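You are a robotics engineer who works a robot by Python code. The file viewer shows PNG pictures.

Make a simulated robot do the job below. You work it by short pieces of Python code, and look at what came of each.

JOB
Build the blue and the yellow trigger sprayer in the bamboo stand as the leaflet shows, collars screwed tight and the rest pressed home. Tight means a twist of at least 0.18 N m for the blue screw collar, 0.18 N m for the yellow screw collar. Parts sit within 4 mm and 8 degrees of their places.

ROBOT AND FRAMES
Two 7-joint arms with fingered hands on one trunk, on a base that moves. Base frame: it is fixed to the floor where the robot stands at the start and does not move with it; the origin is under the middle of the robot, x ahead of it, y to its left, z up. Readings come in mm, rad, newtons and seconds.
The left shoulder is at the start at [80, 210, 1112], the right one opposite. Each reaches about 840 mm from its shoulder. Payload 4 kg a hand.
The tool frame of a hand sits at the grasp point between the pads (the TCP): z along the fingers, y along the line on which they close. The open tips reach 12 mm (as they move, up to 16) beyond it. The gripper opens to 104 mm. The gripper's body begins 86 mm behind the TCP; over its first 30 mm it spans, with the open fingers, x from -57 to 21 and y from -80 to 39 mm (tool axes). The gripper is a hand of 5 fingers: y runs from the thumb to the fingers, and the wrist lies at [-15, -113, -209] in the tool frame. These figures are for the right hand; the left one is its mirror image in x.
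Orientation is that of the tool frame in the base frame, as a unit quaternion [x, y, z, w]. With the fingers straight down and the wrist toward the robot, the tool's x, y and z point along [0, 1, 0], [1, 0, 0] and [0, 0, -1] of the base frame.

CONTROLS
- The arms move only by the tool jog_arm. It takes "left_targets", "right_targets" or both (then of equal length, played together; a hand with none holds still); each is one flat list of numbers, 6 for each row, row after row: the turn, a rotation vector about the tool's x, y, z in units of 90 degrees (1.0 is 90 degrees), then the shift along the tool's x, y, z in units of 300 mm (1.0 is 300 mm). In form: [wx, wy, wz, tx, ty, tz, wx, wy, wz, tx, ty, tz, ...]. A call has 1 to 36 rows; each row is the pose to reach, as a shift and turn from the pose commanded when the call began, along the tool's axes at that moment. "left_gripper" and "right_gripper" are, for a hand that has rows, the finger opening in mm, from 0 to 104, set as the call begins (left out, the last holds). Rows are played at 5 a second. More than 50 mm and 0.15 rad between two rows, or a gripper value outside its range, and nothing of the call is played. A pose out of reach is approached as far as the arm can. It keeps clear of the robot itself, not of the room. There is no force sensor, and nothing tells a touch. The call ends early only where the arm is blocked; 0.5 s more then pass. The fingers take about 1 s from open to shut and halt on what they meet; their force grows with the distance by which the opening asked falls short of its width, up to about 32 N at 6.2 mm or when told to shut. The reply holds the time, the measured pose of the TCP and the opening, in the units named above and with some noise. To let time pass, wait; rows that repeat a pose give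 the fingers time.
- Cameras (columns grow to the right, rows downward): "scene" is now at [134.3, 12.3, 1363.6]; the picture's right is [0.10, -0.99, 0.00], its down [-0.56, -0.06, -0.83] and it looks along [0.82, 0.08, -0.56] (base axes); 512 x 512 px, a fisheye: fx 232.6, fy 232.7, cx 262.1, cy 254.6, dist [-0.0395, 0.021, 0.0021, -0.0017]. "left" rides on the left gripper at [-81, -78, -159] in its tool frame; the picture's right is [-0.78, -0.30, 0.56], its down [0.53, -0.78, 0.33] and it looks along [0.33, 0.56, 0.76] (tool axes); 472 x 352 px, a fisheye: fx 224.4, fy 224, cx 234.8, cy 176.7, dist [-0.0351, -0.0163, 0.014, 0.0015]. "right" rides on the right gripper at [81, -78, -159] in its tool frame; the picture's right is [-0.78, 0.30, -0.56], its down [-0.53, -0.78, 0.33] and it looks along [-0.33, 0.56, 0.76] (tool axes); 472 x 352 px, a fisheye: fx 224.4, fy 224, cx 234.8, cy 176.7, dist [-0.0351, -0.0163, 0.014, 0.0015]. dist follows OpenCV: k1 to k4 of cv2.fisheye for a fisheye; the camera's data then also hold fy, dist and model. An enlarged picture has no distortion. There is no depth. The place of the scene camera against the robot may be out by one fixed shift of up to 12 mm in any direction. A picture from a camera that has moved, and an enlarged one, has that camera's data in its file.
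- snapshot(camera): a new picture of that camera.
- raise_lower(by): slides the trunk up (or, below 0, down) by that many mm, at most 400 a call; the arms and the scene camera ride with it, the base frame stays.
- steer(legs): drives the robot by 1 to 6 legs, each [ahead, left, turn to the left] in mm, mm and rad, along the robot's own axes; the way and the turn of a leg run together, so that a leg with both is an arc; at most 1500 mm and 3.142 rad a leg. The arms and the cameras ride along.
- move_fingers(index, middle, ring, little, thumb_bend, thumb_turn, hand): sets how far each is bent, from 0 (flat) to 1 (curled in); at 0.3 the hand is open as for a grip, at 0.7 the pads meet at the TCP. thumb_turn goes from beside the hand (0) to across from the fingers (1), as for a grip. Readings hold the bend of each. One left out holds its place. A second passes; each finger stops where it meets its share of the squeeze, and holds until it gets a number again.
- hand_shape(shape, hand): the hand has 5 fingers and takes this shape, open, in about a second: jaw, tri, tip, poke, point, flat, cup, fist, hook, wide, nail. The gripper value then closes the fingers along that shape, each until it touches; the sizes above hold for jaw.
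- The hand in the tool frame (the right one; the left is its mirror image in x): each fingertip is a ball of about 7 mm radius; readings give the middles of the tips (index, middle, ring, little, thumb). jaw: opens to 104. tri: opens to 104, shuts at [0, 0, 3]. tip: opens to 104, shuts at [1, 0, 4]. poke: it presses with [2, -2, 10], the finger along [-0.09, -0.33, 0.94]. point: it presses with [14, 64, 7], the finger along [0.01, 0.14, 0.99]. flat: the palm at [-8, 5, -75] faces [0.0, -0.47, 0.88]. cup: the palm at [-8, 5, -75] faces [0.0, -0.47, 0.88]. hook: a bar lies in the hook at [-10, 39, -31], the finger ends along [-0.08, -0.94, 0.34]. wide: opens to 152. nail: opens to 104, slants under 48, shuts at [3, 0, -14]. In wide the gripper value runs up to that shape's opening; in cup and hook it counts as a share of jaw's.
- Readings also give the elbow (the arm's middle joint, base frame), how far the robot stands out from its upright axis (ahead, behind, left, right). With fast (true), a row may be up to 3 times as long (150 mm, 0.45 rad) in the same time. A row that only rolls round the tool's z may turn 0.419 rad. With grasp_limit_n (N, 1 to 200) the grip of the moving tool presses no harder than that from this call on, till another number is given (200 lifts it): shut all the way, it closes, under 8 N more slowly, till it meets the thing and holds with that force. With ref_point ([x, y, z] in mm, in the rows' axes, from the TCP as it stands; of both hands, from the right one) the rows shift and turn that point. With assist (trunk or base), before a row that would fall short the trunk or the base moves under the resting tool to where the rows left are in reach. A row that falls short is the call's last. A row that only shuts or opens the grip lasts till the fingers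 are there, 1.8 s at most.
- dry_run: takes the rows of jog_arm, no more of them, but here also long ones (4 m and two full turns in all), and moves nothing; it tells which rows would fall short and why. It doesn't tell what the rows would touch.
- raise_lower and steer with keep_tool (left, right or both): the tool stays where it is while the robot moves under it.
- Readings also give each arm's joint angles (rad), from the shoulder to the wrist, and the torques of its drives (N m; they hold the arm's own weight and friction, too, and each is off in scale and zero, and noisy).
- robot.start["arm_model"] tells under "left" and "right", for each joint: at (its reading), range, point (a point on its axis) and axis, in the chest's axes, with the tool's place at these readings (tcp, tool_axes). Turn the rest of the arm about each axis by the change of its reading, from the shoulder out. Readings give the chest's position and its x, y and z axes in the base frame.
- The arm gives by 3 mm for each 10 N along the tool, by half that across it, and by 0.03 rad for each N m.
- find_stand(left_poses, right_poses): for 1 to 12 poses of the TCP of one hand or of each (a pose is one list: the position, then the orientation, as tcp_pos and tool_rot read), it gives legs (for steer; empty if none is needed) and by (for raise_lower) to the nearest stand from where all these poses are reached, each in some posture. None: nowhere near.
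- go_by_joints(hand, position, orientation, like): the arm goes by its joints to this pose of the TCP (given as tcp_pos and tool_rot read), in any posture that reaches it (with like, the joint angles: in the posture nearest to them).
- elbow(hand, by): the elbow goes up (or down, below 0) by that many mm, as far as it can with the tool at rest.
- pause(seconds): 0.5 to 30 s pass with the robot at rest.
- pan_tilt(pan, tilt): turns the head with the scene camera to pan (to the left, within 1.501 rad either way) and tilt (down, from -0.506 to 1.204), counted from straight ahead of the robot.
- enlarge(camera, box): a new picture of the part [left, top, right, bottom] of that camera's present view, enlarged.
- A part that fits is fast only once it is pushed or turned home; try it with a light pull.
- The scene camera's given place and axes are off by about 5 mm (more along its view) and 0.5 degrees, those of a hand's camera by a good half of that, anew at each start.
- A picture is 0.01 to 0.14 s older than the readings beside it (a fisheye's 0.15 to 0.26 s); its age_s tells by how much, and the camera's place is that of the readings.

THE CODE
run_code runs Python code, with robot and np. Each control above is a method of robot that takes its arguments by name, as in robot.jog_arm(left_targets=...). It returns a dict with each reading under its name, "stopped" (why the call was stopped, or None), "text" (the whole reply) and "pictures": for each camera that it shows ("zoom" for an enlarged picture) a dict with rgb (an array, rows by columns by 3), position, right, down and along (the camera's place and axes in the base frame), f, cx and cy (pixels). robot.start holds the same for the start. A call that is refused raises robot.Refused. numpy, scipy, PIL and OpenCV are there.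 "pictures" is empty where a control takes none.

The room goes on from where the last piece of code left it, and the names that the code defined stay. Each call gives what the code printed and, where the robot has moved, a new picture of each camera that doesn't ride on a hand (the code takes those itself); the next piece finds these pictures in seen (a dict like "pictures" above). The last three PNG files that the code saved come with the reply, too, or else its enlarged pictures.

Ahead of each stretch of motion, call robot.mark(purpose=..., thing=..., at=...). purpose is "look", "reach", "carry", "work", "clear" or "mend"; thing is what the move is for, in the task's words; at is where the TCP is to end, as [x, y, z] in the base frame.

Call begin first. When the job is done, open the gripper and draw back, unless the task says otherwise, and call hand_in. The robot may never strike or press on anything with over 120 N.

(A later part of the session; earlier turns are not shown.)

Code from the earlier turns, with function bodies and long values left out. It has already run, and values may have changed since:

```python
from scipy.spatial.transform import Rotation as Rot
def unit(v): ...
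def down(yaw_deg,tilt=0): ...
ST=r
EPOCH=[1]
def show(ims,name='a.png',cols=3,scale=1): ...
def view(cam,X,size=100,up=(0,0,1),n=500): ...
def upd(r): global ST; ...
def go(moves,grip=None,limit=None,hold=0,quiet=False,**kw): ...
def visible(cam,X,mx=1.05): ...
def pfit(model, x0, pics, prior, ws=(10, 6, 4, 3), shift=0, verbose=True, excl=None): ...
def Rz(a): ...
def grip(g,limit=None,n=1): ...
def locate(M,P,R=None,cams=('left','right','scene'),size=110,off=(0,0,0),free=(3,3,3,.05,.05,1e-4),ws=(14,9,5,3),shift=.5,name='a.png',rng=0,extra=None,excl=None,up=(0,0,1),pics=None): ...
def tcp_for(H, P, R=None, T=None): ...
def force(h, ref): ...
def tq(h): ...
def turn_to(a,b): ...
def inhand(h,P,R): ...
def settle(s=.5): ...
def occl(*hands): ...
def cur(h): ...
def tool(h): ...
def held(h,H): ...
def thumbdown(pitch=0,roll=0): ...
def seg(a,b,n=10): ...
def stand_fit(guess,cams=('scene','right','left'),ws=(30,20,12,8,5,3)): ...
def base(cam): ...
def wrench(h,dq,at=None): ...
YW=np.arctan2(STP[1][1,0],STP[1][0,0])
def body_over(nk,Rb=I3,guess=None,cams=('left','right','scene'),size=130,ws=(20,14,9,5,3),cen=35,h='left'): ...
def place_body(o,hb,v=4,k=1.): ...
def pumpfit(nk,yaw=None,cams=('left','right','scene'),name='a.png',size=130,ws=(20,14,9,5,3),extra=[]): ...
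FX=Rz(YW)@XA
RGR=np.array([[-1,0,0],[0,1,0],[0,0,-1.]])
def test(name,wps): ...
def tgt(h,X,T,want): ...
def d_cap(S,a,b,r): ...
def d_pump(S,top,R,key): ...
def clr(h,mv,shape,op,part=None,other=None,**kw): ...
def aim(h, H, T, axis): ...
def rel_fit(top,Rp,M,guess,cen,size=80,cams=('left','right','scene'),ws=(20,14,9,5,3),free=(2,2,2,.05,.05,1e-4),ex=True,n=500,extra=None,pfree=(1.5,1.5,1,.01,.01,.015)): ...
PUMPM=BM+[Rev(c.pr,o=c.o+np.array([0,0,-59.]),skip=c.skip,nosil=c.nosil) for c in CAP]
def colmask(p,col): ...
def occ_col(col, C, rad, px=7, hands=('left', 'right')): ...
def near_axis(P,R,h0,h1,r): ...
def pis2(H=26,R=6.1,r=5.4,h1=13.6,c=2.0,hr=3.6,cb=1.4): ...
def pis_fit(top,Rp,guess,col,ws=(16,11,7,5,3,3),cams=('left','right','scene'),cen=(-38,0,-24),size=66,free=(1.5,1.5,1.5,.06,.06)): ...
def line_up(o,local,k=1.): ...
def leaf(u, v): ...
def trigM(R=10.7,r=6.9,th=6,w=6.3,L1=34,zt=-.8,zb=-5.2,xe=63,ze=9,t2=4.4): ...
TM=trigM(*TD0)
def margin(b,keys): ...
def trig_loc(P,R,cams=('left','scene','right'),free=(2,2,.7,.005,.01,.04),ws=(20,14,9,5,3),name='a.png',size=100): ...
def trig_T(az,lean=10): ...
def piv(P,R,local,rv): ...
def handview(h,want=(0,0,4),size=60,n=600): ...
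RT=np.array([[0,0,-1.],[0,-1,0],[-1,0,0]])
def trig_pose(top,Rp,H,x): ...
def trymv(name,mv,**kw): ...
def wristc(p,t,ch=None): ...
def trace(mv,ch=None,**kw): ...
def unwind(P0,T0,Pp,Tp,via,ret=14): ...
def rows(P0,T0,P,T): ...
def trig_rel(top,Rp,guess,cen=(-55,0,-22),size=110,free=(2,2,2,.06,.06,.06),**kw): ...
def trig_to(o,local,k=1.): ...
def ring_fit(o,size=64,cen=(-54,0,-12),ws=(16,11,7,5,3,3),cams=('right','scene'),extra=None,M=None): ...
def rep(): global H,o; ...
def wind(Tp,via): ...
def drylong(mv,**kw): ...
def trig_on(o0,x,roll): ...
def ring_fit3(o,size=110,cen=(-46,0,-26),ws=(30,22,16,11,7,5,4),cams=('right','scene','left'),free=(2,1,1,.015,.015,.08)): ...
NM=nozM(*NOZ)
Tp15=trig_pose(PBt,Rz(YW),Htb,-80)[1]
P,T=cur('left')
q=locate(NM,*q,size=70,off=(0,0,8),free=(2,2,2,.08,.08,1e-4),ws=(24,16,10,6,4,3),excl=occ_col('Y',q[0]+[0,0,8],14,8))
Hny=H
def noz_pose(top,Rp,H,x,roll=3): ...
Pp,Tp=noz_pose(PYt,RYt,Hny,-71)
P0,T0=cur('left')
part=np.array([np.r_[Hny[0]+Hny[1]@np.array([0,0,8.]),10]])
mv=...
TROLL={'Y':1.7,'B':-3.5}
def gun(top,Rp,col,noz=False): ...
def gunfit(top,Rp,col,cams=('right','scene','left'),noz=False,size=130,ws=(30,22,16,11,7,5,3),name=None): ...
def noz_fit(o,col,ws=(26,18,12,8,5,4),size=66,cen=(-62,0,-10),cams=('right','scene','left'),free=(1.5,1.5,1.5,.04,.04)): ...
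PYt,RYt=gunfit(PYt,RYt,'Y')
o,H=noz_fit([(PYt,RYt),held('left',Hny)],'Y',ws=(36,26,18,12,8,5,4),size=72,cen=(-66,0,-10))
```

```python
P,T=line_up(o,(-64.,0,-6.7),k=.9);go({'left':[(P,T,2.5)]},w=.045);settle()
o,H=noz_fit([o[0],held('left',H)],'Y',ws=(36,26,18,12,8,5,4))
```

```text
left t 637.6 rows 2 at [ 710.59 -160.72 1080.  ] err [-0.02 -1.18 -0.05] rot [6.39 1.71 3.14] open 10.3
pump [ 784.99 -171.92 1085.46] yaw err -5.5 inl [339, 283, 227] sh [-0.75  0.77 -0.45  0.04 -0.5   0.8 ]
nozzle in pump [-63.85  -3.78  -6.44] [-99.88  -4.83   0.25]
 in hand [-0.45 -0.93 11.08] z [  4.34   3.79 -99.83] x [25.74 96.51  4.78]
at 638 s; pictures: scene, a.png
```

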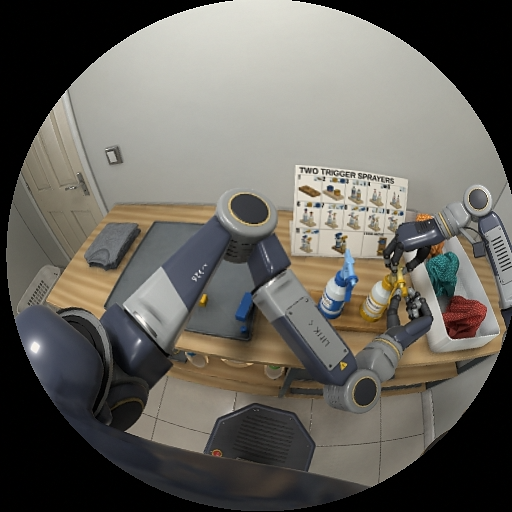

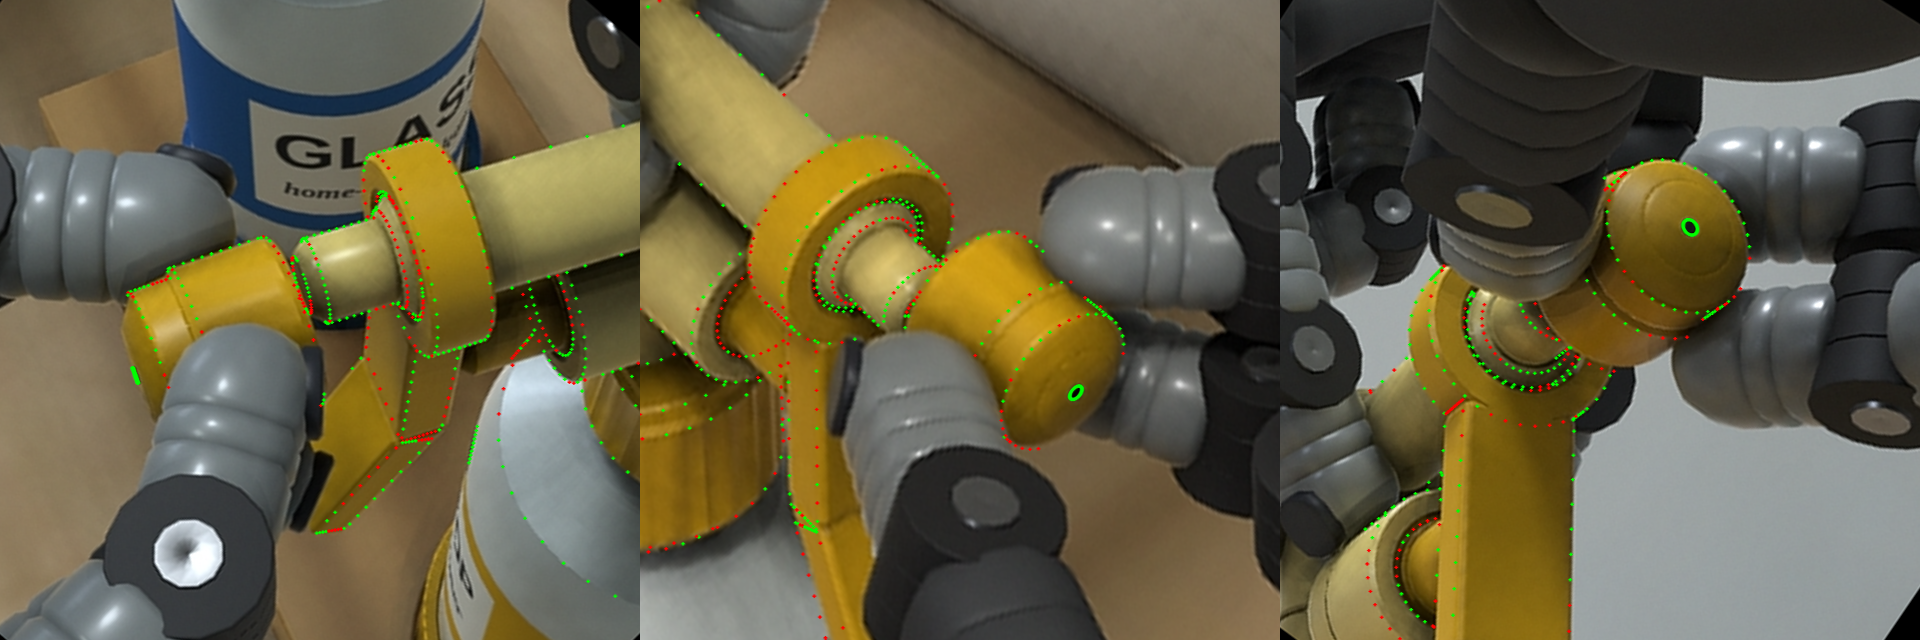

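```python
P,T=line_up(o,(-63.3,0,-6.7),k=0);go({'left':[(P,T,2.5)]});settle()
o,H=noz_fit([o[0],held('left',H)],'Y',ws=(36,26,18,12,8,5,4))
```

```text
left t 638.8 rows 2 at [ 711.26 -156.62 1079.72] err [-0.78  0.3   0.  ] rot [ 0.24 -0.42 -0.01] open 10.3
pump [ 785.46 -171.63 1085.13] yaw err -5.2 inl [308, 254, 211] sh [-0.78  1.1   0.09 -0.13 -1.89  1.29]
nozzle in pump [-63.9   -0.03  -6.06] [-99.93  -3.26  -1.57]
 in hand [ 1.05  1.01 11.6 ] z [  2.42   2.71 -99.93] x [25.79 96.56  3.24]
at 639 s; pictures: scene, a.png
```

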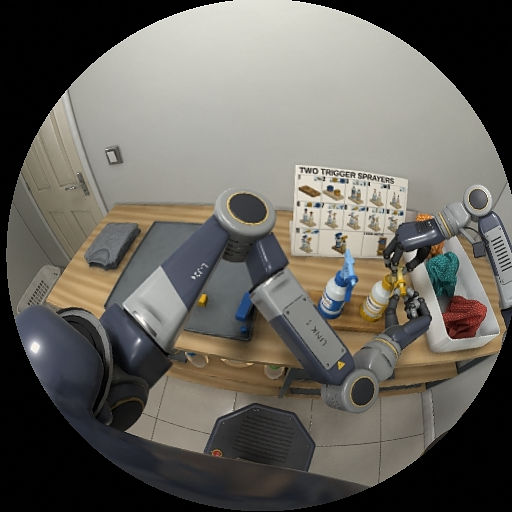

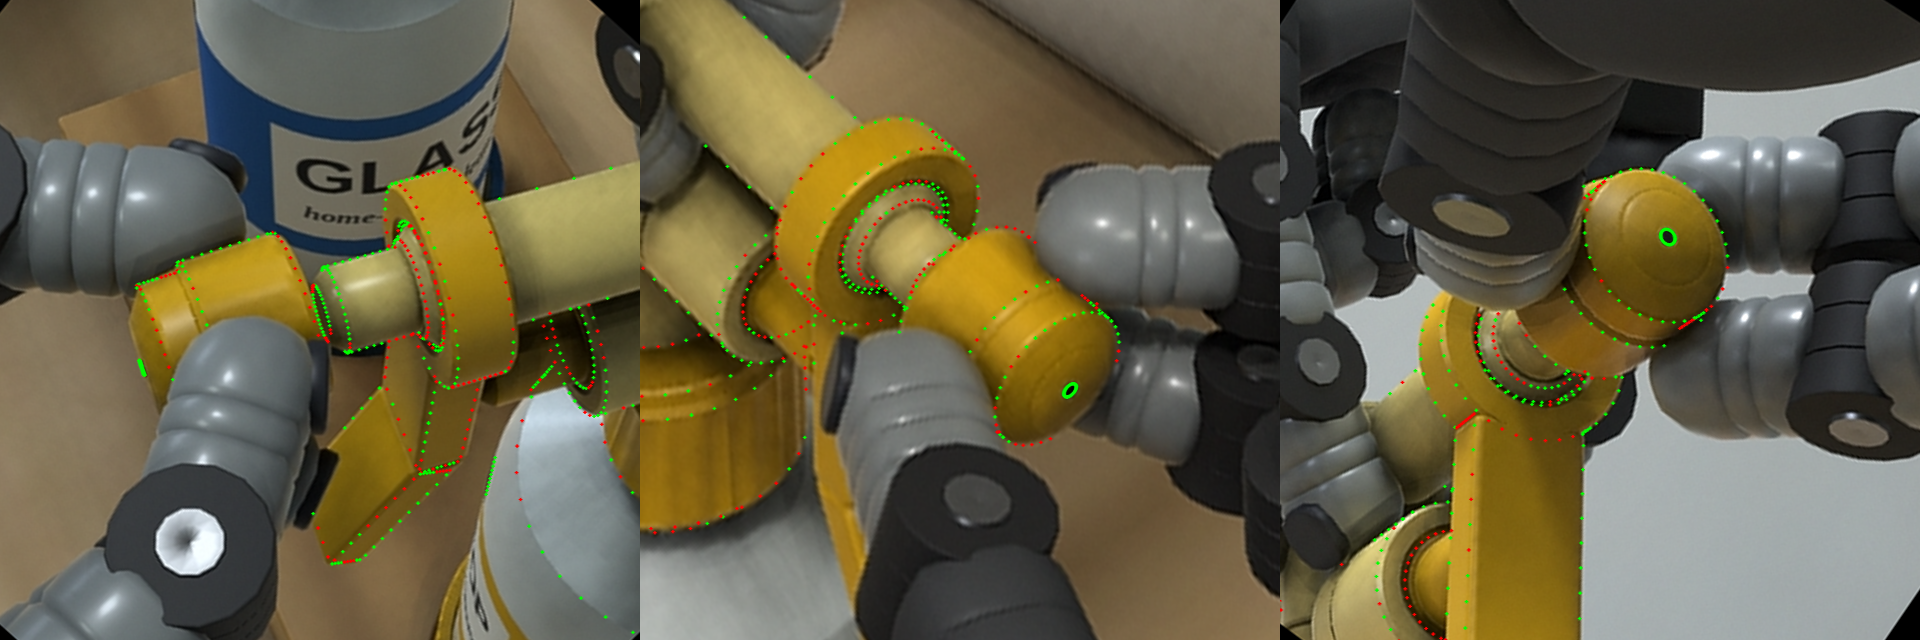

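```python
robot.mark(purpose='work',thing='yellow nozzle',at=[723,-159,1079])
P1,T=line_up(o,(-63.,0.1,-6.7),k=0);P2,T=line_up(o,(-58.3,0.2,-6.7),k=0);t0=tq('left')
go({'left':[(P1,T,1.2),(P2,T,1.8)]},blend=.3);settle();print(force('left',t0))
o,H=noz_fit([o[0],held('left',H)],'Y',ws=(36,26,18,12,8,5,4),cen=(-58,0,-10))
```

```text
left t 640.8 rows 5 at [ 715.13 -156.62 1078.82] err [-2.19 -0.84  0.98] rot [-0.45  1.3  -1.68] open 11.2
[-4.14  2.83 -0.51]
pump [ 787.13 -172.03 1085.78] yaw err -3.0 inl [278, 242, 217] sh [ 0.48  0.55 -0.06  0.25 -0.85  0.67]
nozzle in pump [-61.86   2.1   -7.13] [-99.93   3.44  -1.51]
 in hand [ 0.7   0.22 11.53] z [  2.94  -0.02 -99.96] x [25.86 96.6   0.75]
at 641 s; pictures: scene, a.png
```

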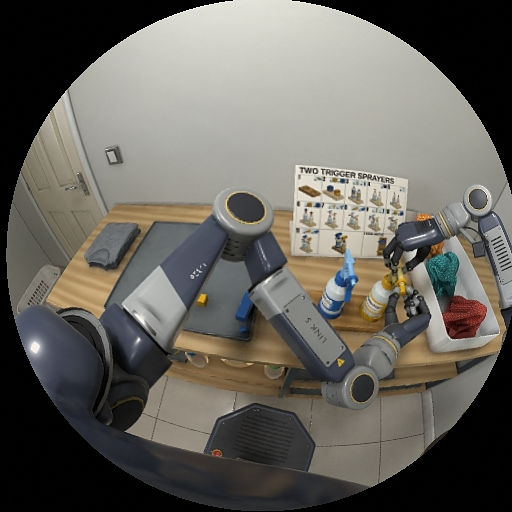

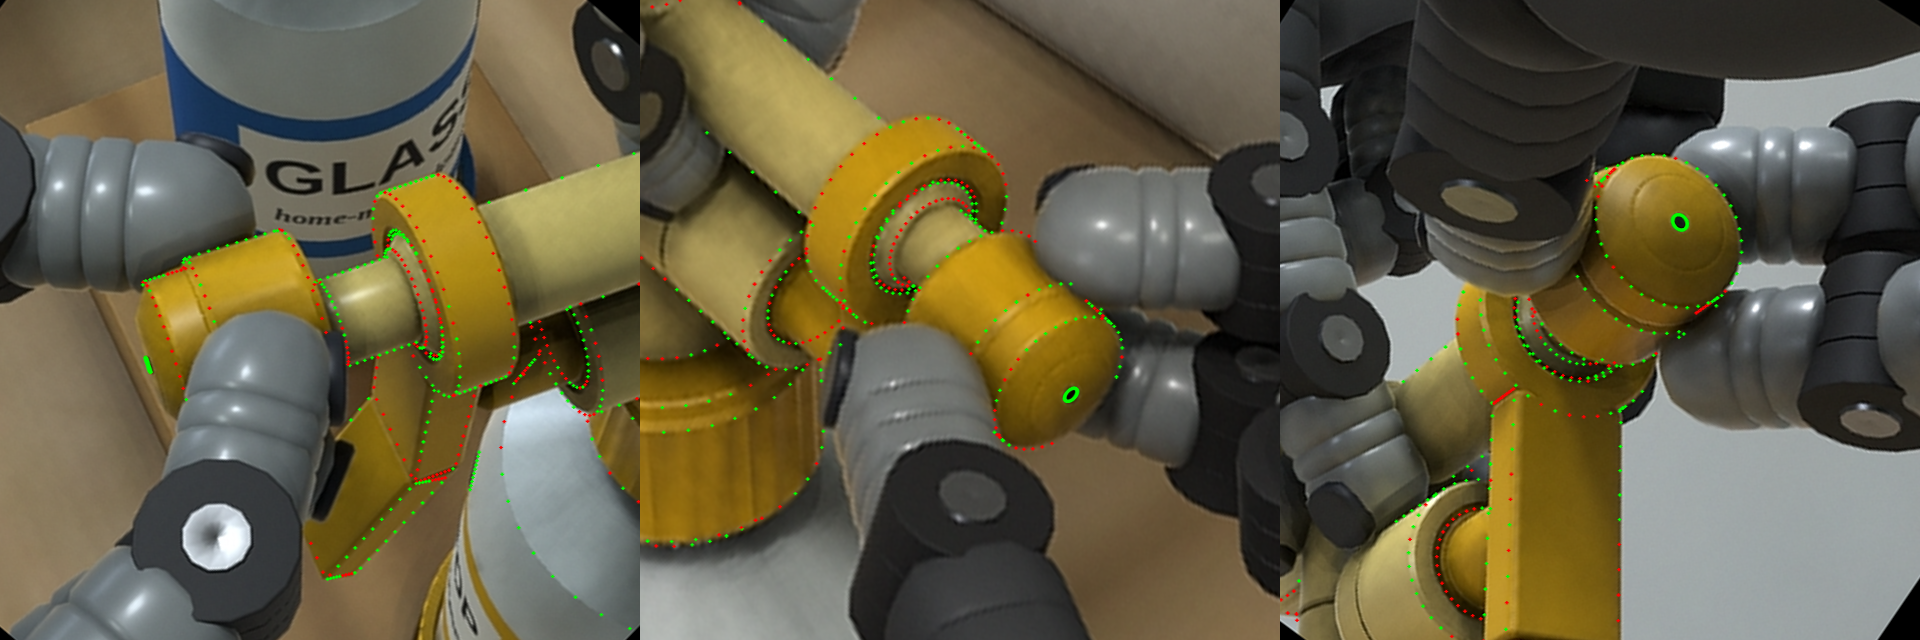

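```python
robot.mark(purpose='mend',thing='yellow nozzle',at=[709,-157,1079])
ax=o[0][1][:,0];P,T=cur('left')
go({'left':[(P-ax*8.5,T,4)]})
grip({'right':32},limit=200,n=2);settle()
PYt,RYt=gunfit(np.array([783.9,-173.5,1085.2]),Rz(YW-.03),'Y')
o,H=noz_fit([(PYt,RYt),held('left',H)],'Y',ws=(36,26,18,12,8,5,4))
```

```text
left t 642.1 rows 3 at [ 708.04 -155.45 1079.02] err [ 1.18 -0.28 -0.04] rot [ 2.84 -2.5   0.1 ] open 11.2
right t 643.8 open 32.2 tips [[8.8, 23.6, 4.6], [-8.9, 23.2, 4.0], [-24.9, -7.1, -56.8], [-36.0, -8.2, -61.7], [0.3, -24.1, 2.6]] at [781.0, -173.1, 1073.9]
pump [ 782.9  -172.42 1085.37] tilt [ -0.01  -0.02 100.  ] yaw err -2.6 [454, 374, 431]
pump [ 782.97 -172.02 1085.4 ] yaw err -2.6 inl [295, 253, 251] sh [ 0.11  0.19 -0.11  0.16 -0.39  0.79]
nozzle in pump [-64.23   4.11  -5.31] [-100.      0.55   -0.07]
 in hand [ 0.66 -0.54 12.2 ] z [  2.85   3.57 -99.9 ] x [25.76 96.54  4.19]
at 644 s; pictures: scene, a.png
```

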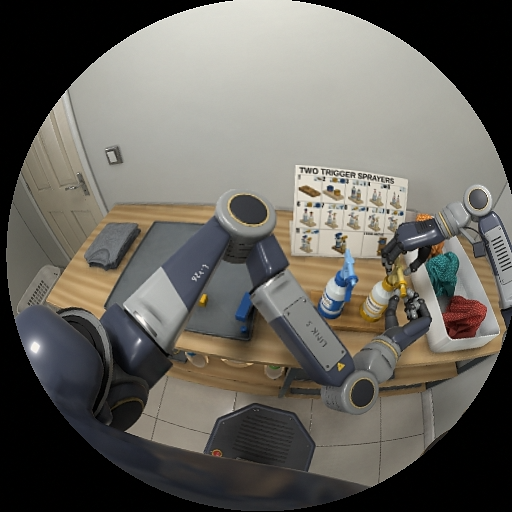

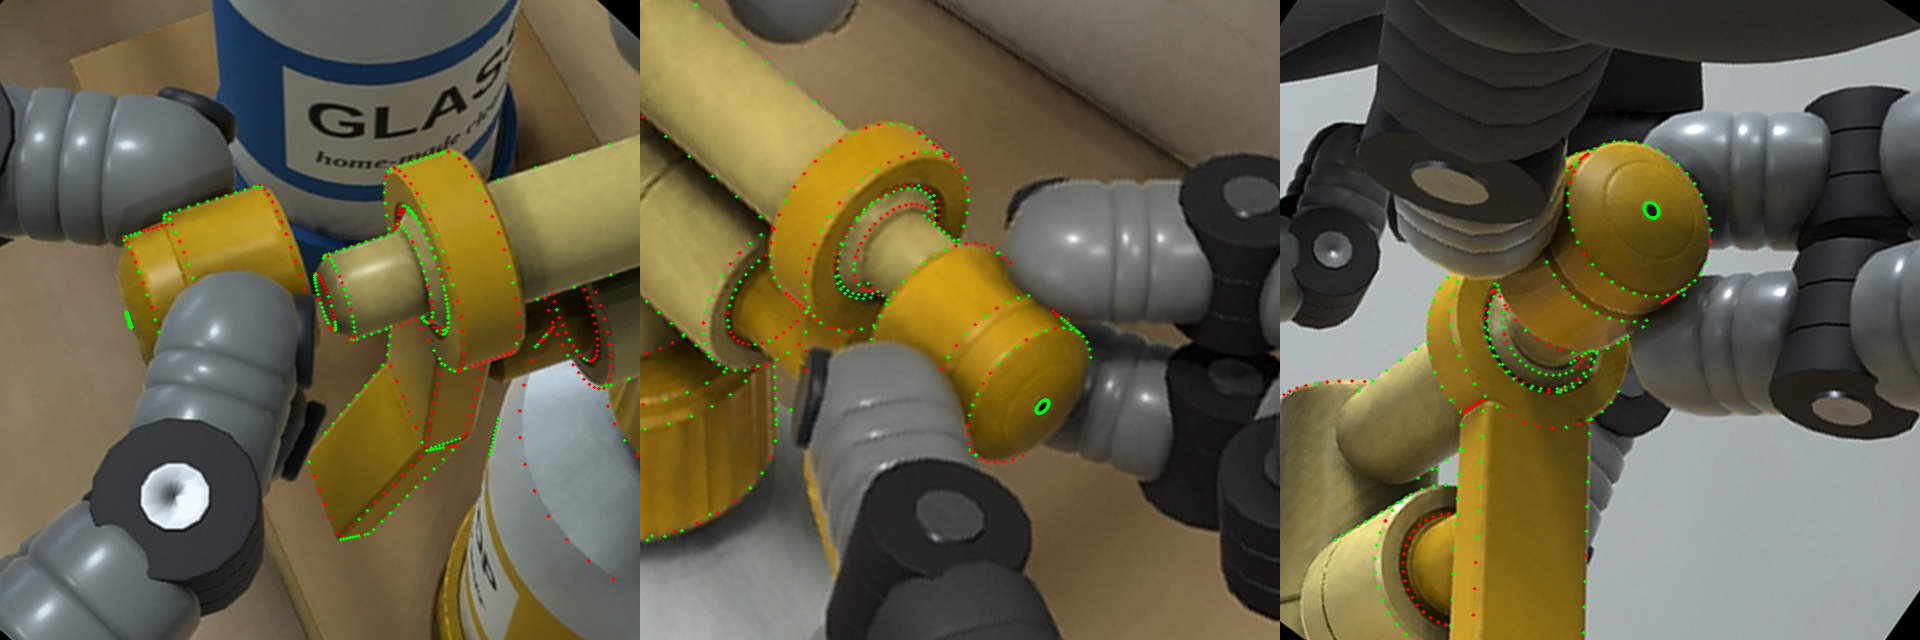

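```python
robot.mark(purpose='carry',thing='yellow nozzle',at=[709,-160,1078])
P,T=line_up(o,(-62.8,0,-6.7),k=0);go({'left':[(P,T,2.5)]});settle()
o,H=noz_fit([o[0],held('left',H)],'Y',ws=(30,22,16,11,7,5,4))
```

```text
left t 645.0 rows 2 at [ 707.2  -160.21 1077.84] err [-1.81 -0.56  0.13] rot [-1.73  0.3  -0.01] open 11.2
pump [ 782.45 -172.9  1086.05] yaw err -2.8 inl [263, 283, 235] sh [ 0.25 -0.18 -0.72  0.77  0.55  1.09]
nozzle in pump [-63.79   0.54  -6.51] [-99.81   3.72  -4.88]
 in hand [ 1.46 -1.28 12.69] z [ -2.06   0.39 -99.98] x [25.77 96.62 -0.16]
at 646 s; pictures: scene, a.png
```

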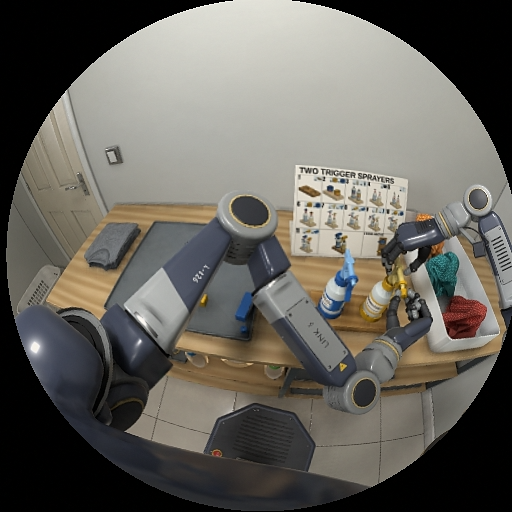

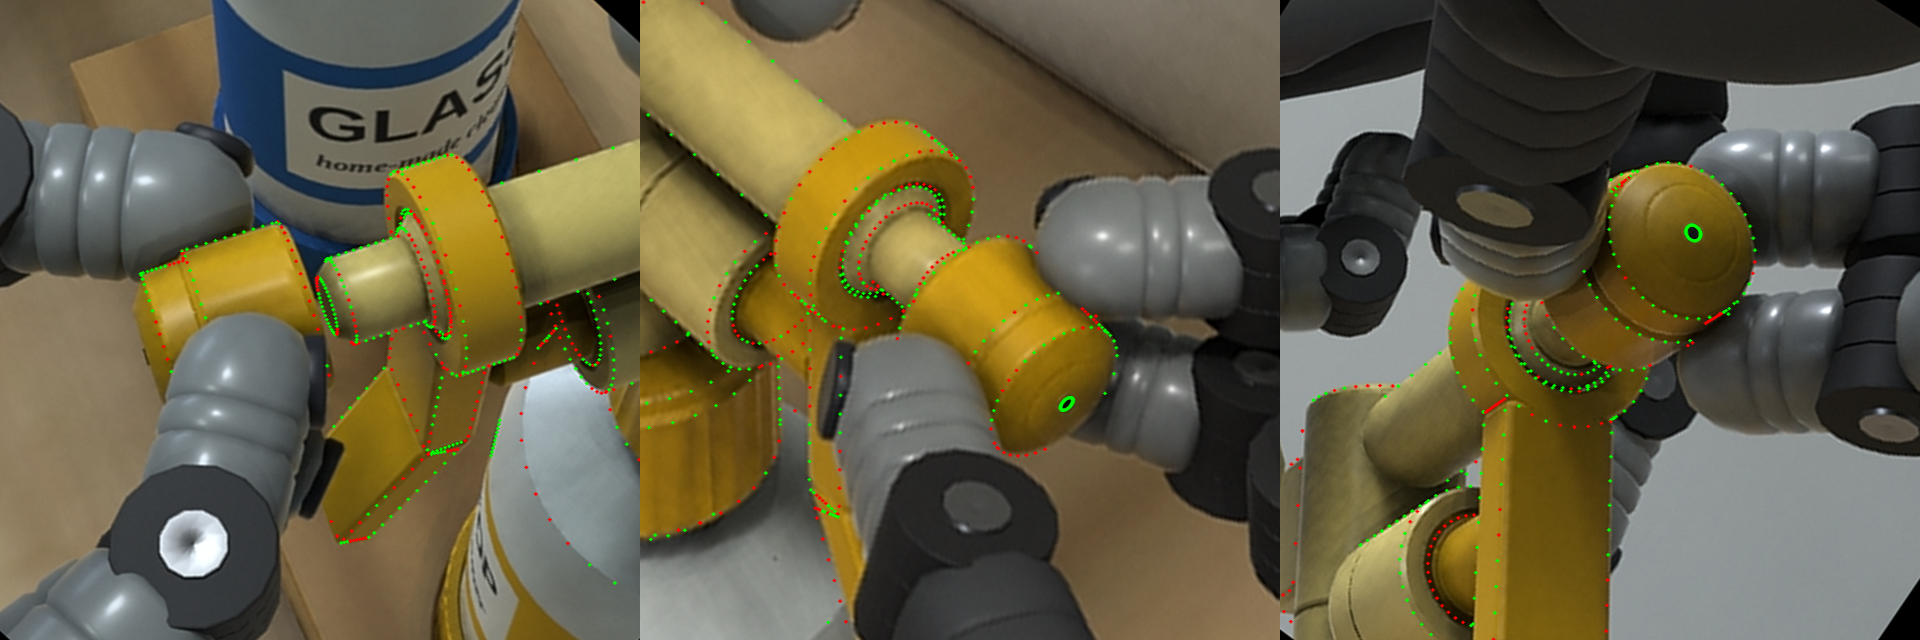

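```python
zh=unit(np.array([2.6,2.7,-100.]));Rh=turn_to(Hny[1][:,2],zh)@Hny[1]
res=[]
for k in range(3):
    EPOCH[0]+=1
    p,T=tool('left');mid_=o[1][0]+o[1][1][:,2]*10;R=T@Rh
    q,Hq=noz_fit([o[0],(mid_-R[:,2]*10,R)],'Y',ws=(16,11,8,6,5,4),size=54,cen=(-62,0,-8),free=(1.5,1.5,1.5,.006,.006));res.append(q[0][1].T@(q[1][0]-q[0][0]))
print(np.mean(res,0));o=q;H=Hq
```

```text
pump [ 782.67 -172.44 1085.72] yaw err -2.5 inl [265, 237, 151] sh [-0.02 -0.13 -0.56  0.37  0.73  0.27]
nozzle in pump [-63.64   0.85  -7.19] [-99.95   2.25  -2.12]
 in hand [ 0.35 -1.71 12.94] z [  0.63   2.23 -99.97] x [25.77 96.6   2.32]
pump [ 782.59 -172.43 1085.75] yaw err -2.5 inl [267, 237, 128] sh [ 0.1  -0.1  -0.56  0.36  0.69  0.29]
nozzle in pump [-63.66   0.86  -7.11] [-99.95   2.41  -1.89]
 in hand [ 0.45 -1.76 12.83] z [  0.85   2.   -99.98] x [25.77 96.6   2.15]
pump [ 782.59 -172.32 1085.48] yaw err -2.5 inl [274, 247, 159] sh [ 0.15 -0.16 -0.54  0.11  0.78  0.28]
nozzle in pump [-63.69   0.83  -7.07] [-99.95   2.19  -2.19]
 in hand [ 0.21 -1.83 12.78] z [  0.55   2.24 -99.97] x [25.77 96.6   2.3 ]
[-63.67   0.85  -7.12]
at 646 s; pictures: a.png
```

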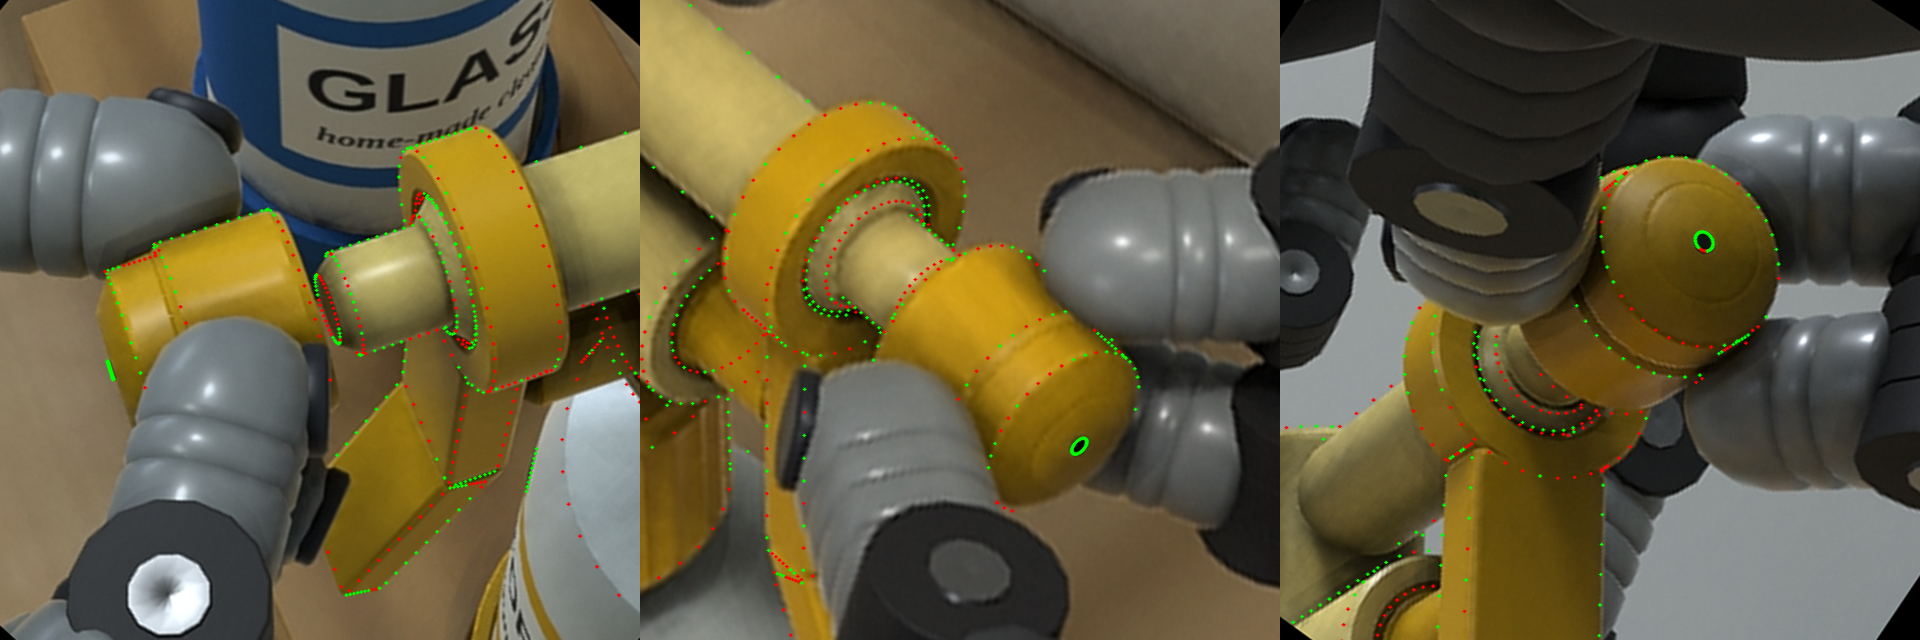

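```python
robot.mark(purpose='work',thing='yellow nozzle',at=[719,-162,1078])
P1,T=line_up(o,(-62.2,0.15,-6.9),k=0);P2,T=line_up(o,(-58.8,0.15,-6.95),k=0);t0=tq('left');top_a=o[0][0]
go({'left':[(P1,T,1.2),(P2,T,1.5)]},blend=.3);settle();print(force('left',t0))
o,H=noz_fit([o[0],held('left',H)],'Y',ws=(36,26,18,12,8,5,4),cen=(-58,0,-10),free=(1.5,1.5,1.5,.02,.02));print(o[0][0]-top_a)
```

```text
left t 646.6 rows 5 at [ 713.55 -162.07 1077.45] err [ 1.8  -0.4  -0.41] rot [-0.97 -0.07  1.11] open 11.3
[-0.65  0.3   0.86]
pump [ 785.26 -173.48 1085.87] yaw err -2.7 inl [220, 258, 209] sh [-0.19 -0.02 -0.2   0.49 -0.25  1.48]
nozzle in pump [-61.08   0.1   -6.76] [-99.49   3.05  -9.66]
 in hand [ 1.75 -1.33 11.38] z [ -6.17   1.13 -99.8 ] x [25.69 96.64 -0.49]
[ 2.68 -1.16  0.4 ]
at 647 s; pictures: scene, a.png
```

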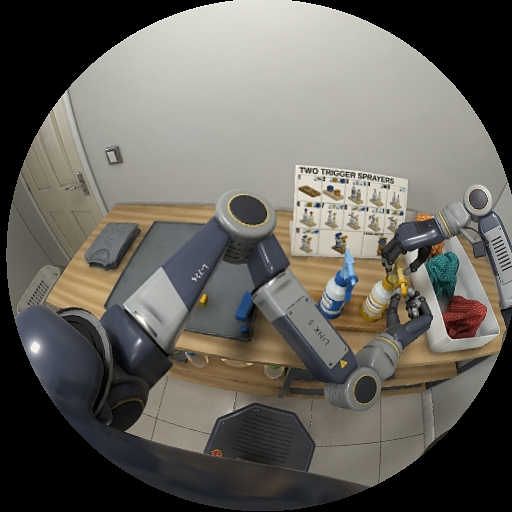

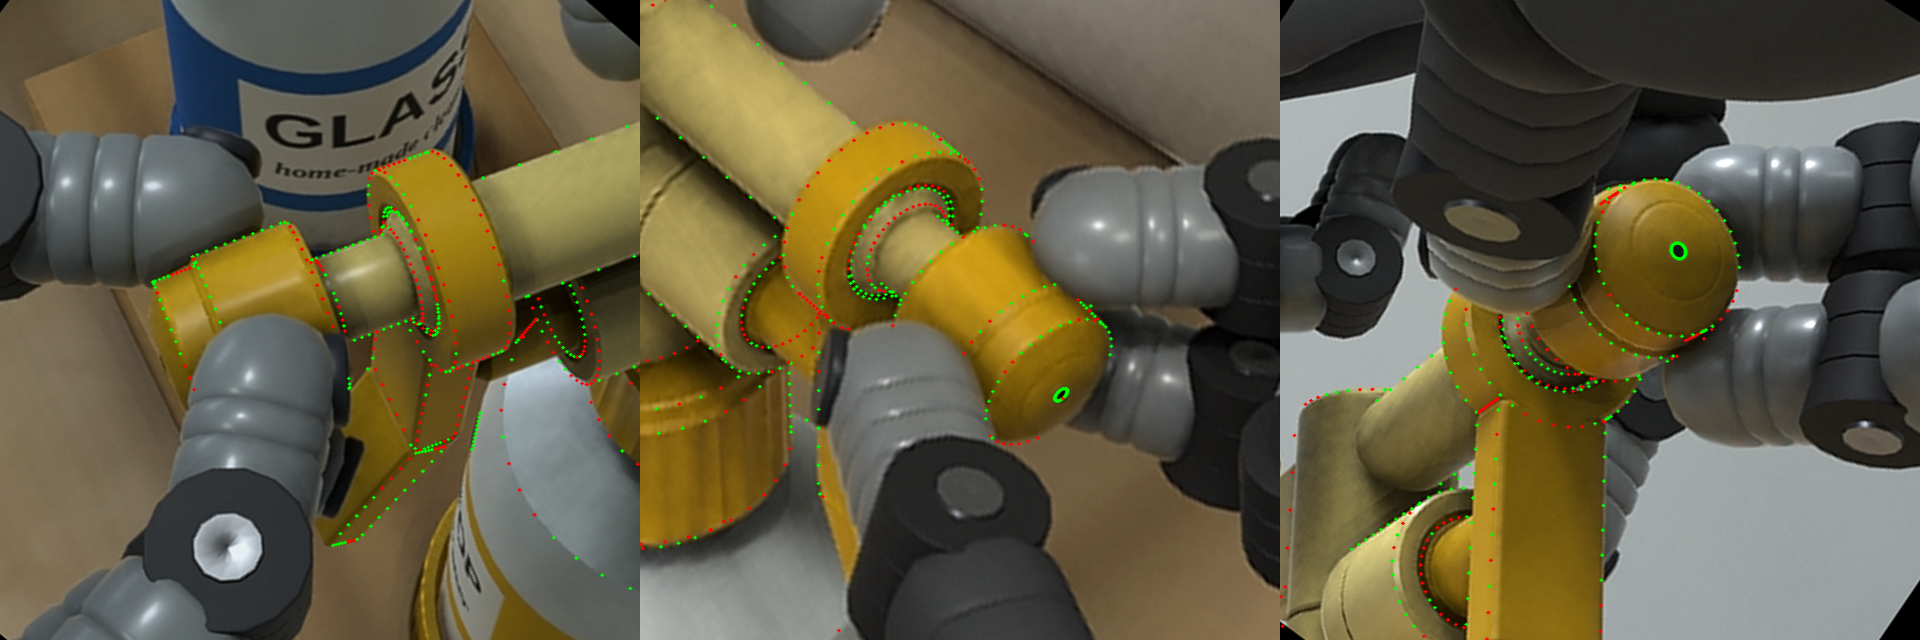

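```python
top,Rp=o[0];C=top+Rp@np.array([-62,0,-6.7])
pcs=[view(c,C,34,n=660) for c in('right','scene','left')]
def enh(im):
    a=im.astype(float);a=(a-np.percentile(a,1))/(np.percentile(a,99.5)-np.percentile(a,1));return (np.clip(a,0,1)**.8*255).astype(np.uint8)
show([enh(p['rgb']) for p in pcs],'a.png',3)
for p in pcs: print((Rp.T@unit(p['position']-C)).round(2),np.linalg.norm(p['position']-C).round())
for m in PUMPM: print(type(m).__name__,{k:(np.round(v,2).tolist() if isinstance(v,np.ndarray) and v.size<60 else v) for k,v in m.__dict__.items()})
```

```text
[-0.18 -0.42  0.89] 170.0
[-0.58  0.46  0.67] 516.0
[-0.8   0.44 -0.41] 208.0
Rev {'pr': [[0.0, -50.64], [10.63, -50.64], [10.63, -0.6], [10.03, 0.0], [0.0, 0.0]], 'o': [0.0, 0.0, 0.0], 'a': [0.0, 0.0, 1.0], 'skip': (2,), 'nosil': ()}
Rev {'pr': [[0.0, 9.0], [6.5, 9.0], [6.5, 50.63], [5.3, 51.83], [4.55, 51.83], [4.55, 59.91], [3.05, 61.41], [0.0, 61.41]], 'o': [0.0, 0.0, -6.73], 'a': [-1.0, 0.0, 0.0], 'skip': (1, 4), 'nosil': ()}
Rev {'pr': [[0.0, 8.0], [9.83, 8.0], [9.83, 30.7], [6.46, 30.7], [6.46, 16.0], [0.0, 16.0]], 'o': [0.0, 0.0, -28.6], 'a': [-1.0, 0.0, 0.0], 'skip': (1, 4), 'nosil': (3,)}
Prism {'p': [[9.0, -0.34], [33.64, -0.34], [33.64, -18.98], [9.0, -18.98]], 'y': (np.float64(-3.8592370912266505), np.float64(3.8592370912266505)), 'skip': (0, 3)}
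Rev {'pr': [[0.0, -60.0], [30.6, -60.0], [30.6, -43.3], [28.0, -30.9], [13.5, -18.9], [13.5, 0.0], [13.25, 0.0], [13.25, 1.7], [7.12, 1.7], [7.12, -8.0], [0.0, -8.0]], 'o': [0.0, 0.0, -59.0], 'a': [0.0, 0.0, 1.0], 'skip': (1, 2, 6, 9), 'nosil': (8,)}
Rev {'pr': [[0.0, 1.8], [12.7, 1.8], [12.7, 3.8], [6.0, 3.8], [6.0, 27.8], [4.5, 29.3], [0.0, 29.3]], 'o': [0.0, 0.0, -59.0], 'a': [0.0, 0.0, 1.0], 'skip': (), 'nosil': ()}
Rev {'pr': [[14.0, -20.56], [17.81, -20.56], [17.81, -3.1], [17.01, -3.1], [17.01, 0.0], [6.62, 0.0], [6.62, -3.0], [14.0, -3.0]], 'o': [0.0, 0.0, -52.28], 'a': [0.0, 0.0, 1.0], 'skip': (3, 7), 'nosil': (5, 7)}
at 647 s; pictures: a.png
```

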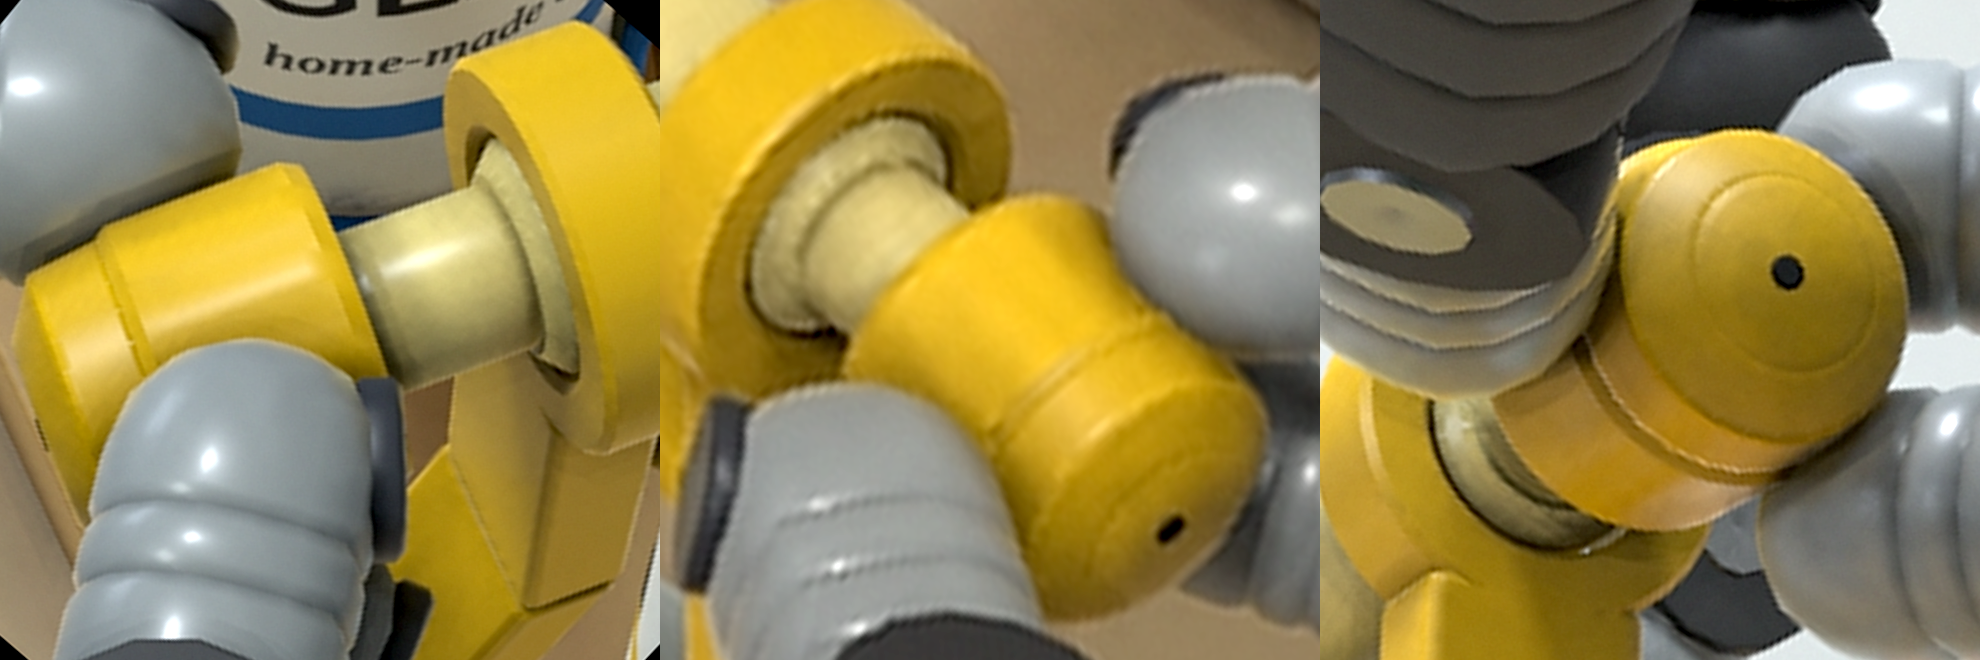

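```python
P,T=cur('left')
r=upd(robot.jog_arm(left_targets=np.array([np.r_[0,0,0,(T.T@np.array([0,0,d]))/300] for d in(.5,1.,1.5)]).ravel().tolist()));settle();print(cur('left')[0]-P)
o,H=noz_fit([o[0],o[1]],'Y',ws=(36,26,18,12,8,5,4),cen=(-58,0,-10),free=(1.5,1.5,1.5,.04,.04));print(o[0][0]-top_a)
```

```text
[-0.61 -0.16  1.92]
pump [ 786.   -173.95 1086.26] yaw err -2.6 inl [298, 268, 218] sh [-0.26 -0.18 -0.41  1.14 -0.05  1.06]
nozzle in pump [-61.27  -0.07  -6.58] [-99.95   3.01   0.73]
 in hand [ 0.73 -0.98 12.51] z [  4.72   1.2  -99.88] x [25.88 96.56  2.38]
[ 3.41 -1.63  0.78]
at 649 s; pictures: scene, a.png
```

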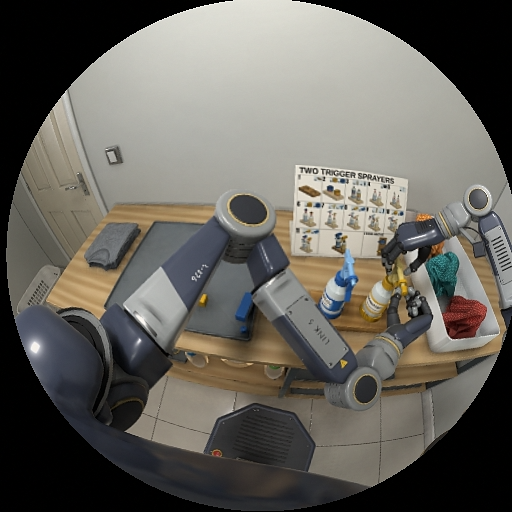

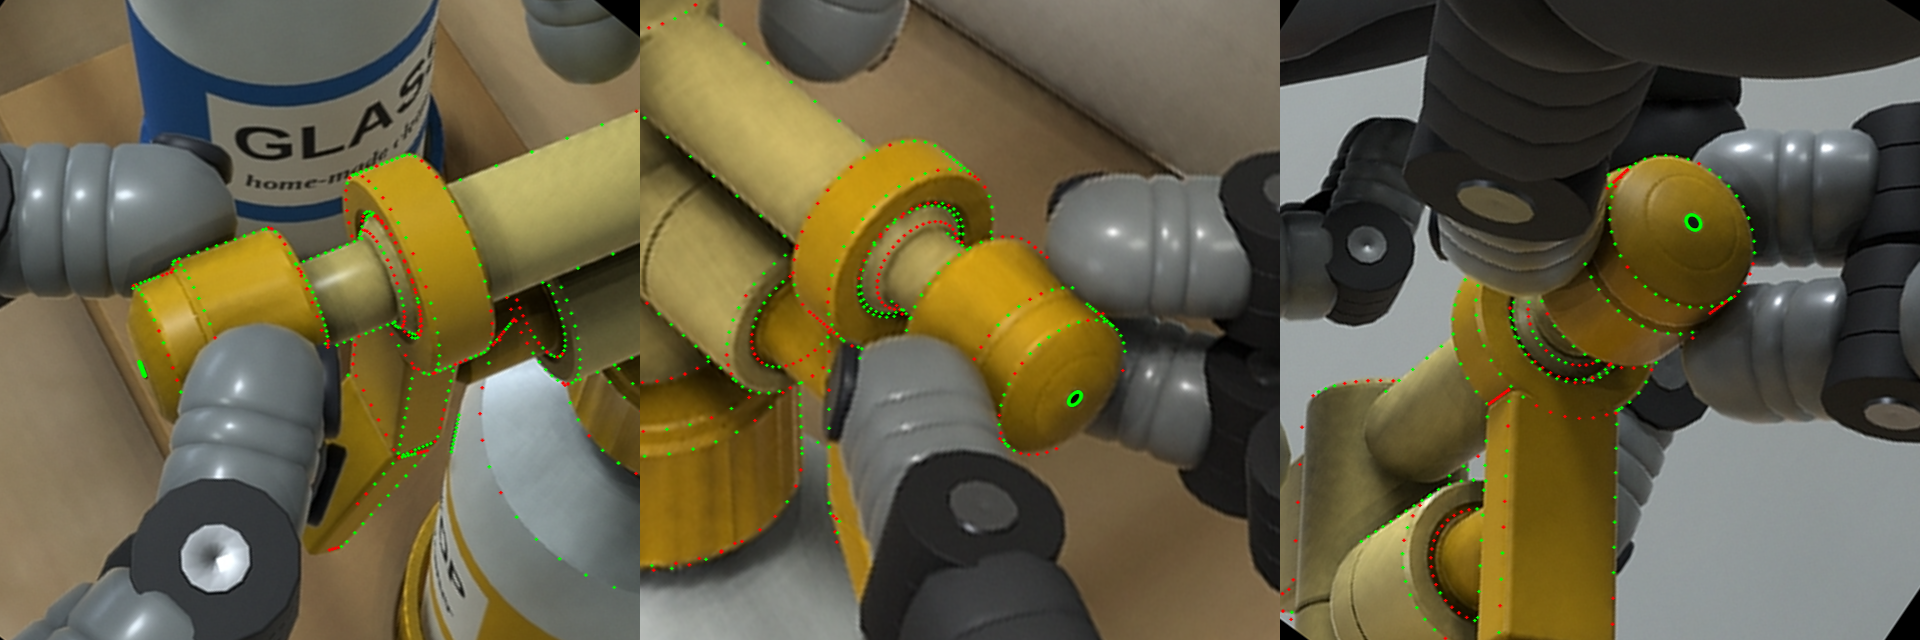

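```python
top,Rp=o[0];FIN=np.array([23.,0,-9.8])
Th=Rp@RGR;Ph=tgt('right',top+Rp@FIN,Th,(0,-1.,3.6));Pr,Tr=cur('right');print(Ph-Pr,Th)
robot.mark(purpose='reach',thing='yellow pump body',at=Ph.round().tolist())
mv={'right':[(Ph,Th,9)]};clr('right',mv,'tri',30,other=('tri',12))
go(mv);settle()
PYt,RYt=gunfit(top,Rp,'Y',name='a.png');Hr=inhand('right',PYt,RYt);print('fin in tool',Hr[0]+Hr[1]@FIN,ST['right_fingertips'])
```

```text
[27.31 -4.17  3.37] [[-0.99  0.17 -0.01]
 [ 0.17  0.99  0.01]
 [ 0.01  0.   -1.  ]]
Y [4, 4, 5, 5, 5]
B [74, 75, 76, 78, 79]
hand [47, 53, 60, 66, 69]
low [1065, 1066, 1067, 1068, 1068]
right t 649.9 rows 5 at [ 808.92 -177.35 1079.63] err [ 0.15 -0.62 -0.14] rot [ 1.85 -4.27  2.95] open 32.2
pump [ 785.81 -173.89 1085.5 ] tilt [  0.93  -0.33 100.  ] yaw err -2.5 [428, 411, 410]
 in hand [23.13  0.04 -5.78] z [  -0.17    0.31 -100.  ] x [-100.     -0.02    0.17]
fin in tool [0.15 0.01 4.06] [[8.8, 23.6, 4.6], [-8.9, 23.2, 4.0], [-25.3, -6.8, -55.7], [-36.0, -8.2, -61.7], [0.3, -24.1, 2.6]]
at 650 s; pictures: scene, a.png
```

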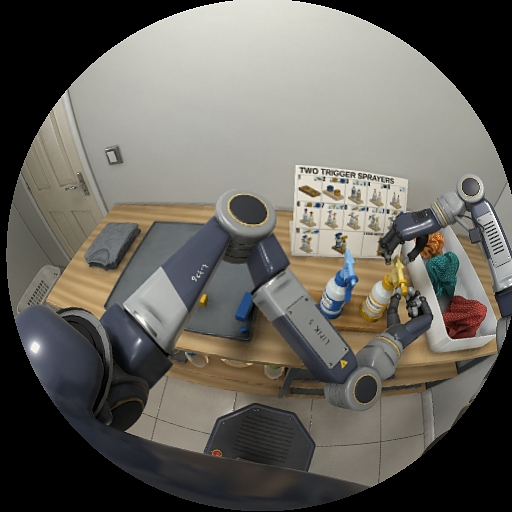

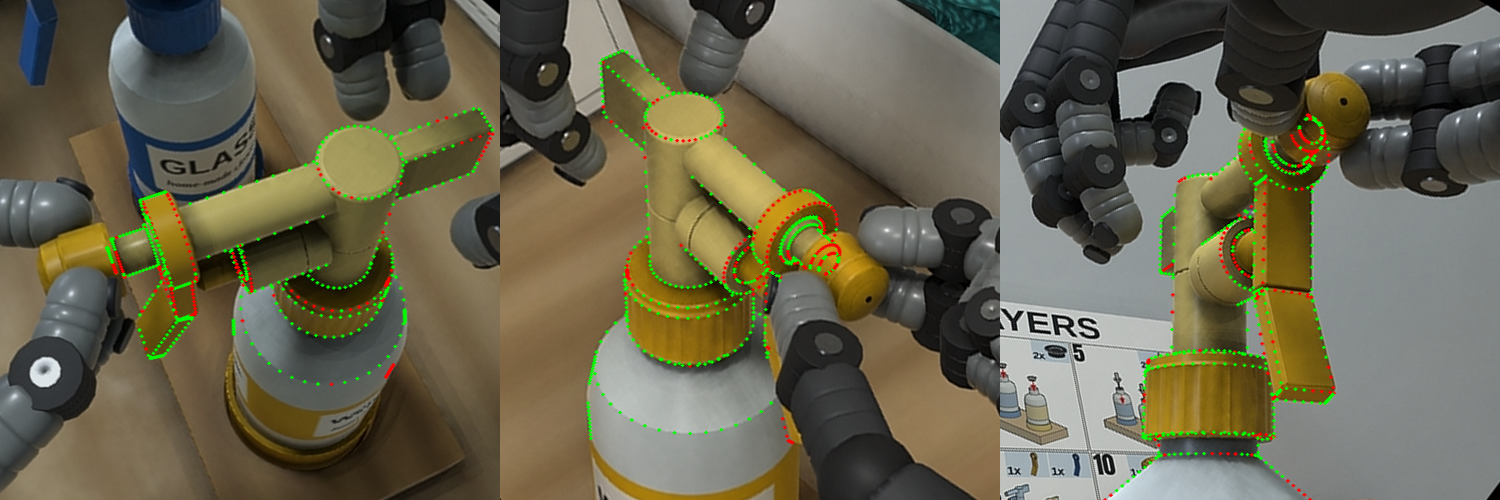

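```python
o,H=noz_fit([(PYt,RYt),o[1]],'Y',ws=(22,16,11,8,5,4),cen=(-60,0,-8),size=52,free=(1.5,1.5,1.5,.02,.02));show(pfit.ims,'b.png',3)
top,Rp=o[0];C=top+Rp@np.array([-62,0,-6.7]);p=view('right',C,30,n=900,up=tuple(Rp[:,1]));print((Rp.T@unit(p['position']-C)).round(3));show([enh(p['rgb'])],'a.png',1)
```

```text
pump [ 785.61 -173.63 1085.78] yaw err -2.6 inl [166, 208, 203] sh [-0.21  0.54 -0.52  0.48 -0.08  0.73]
nozzle in pump [-61.08  -0.08  -6.58] [-99.97   2.19   1.01]
 in hand [ 0.26 -1.17 12.26] z [  4.85   2.03 -99.86] x [25.83 96.55  3.22]
[ 0.01 -0.46  0.89]
at 650 s; pictures: b.png, a.png
```

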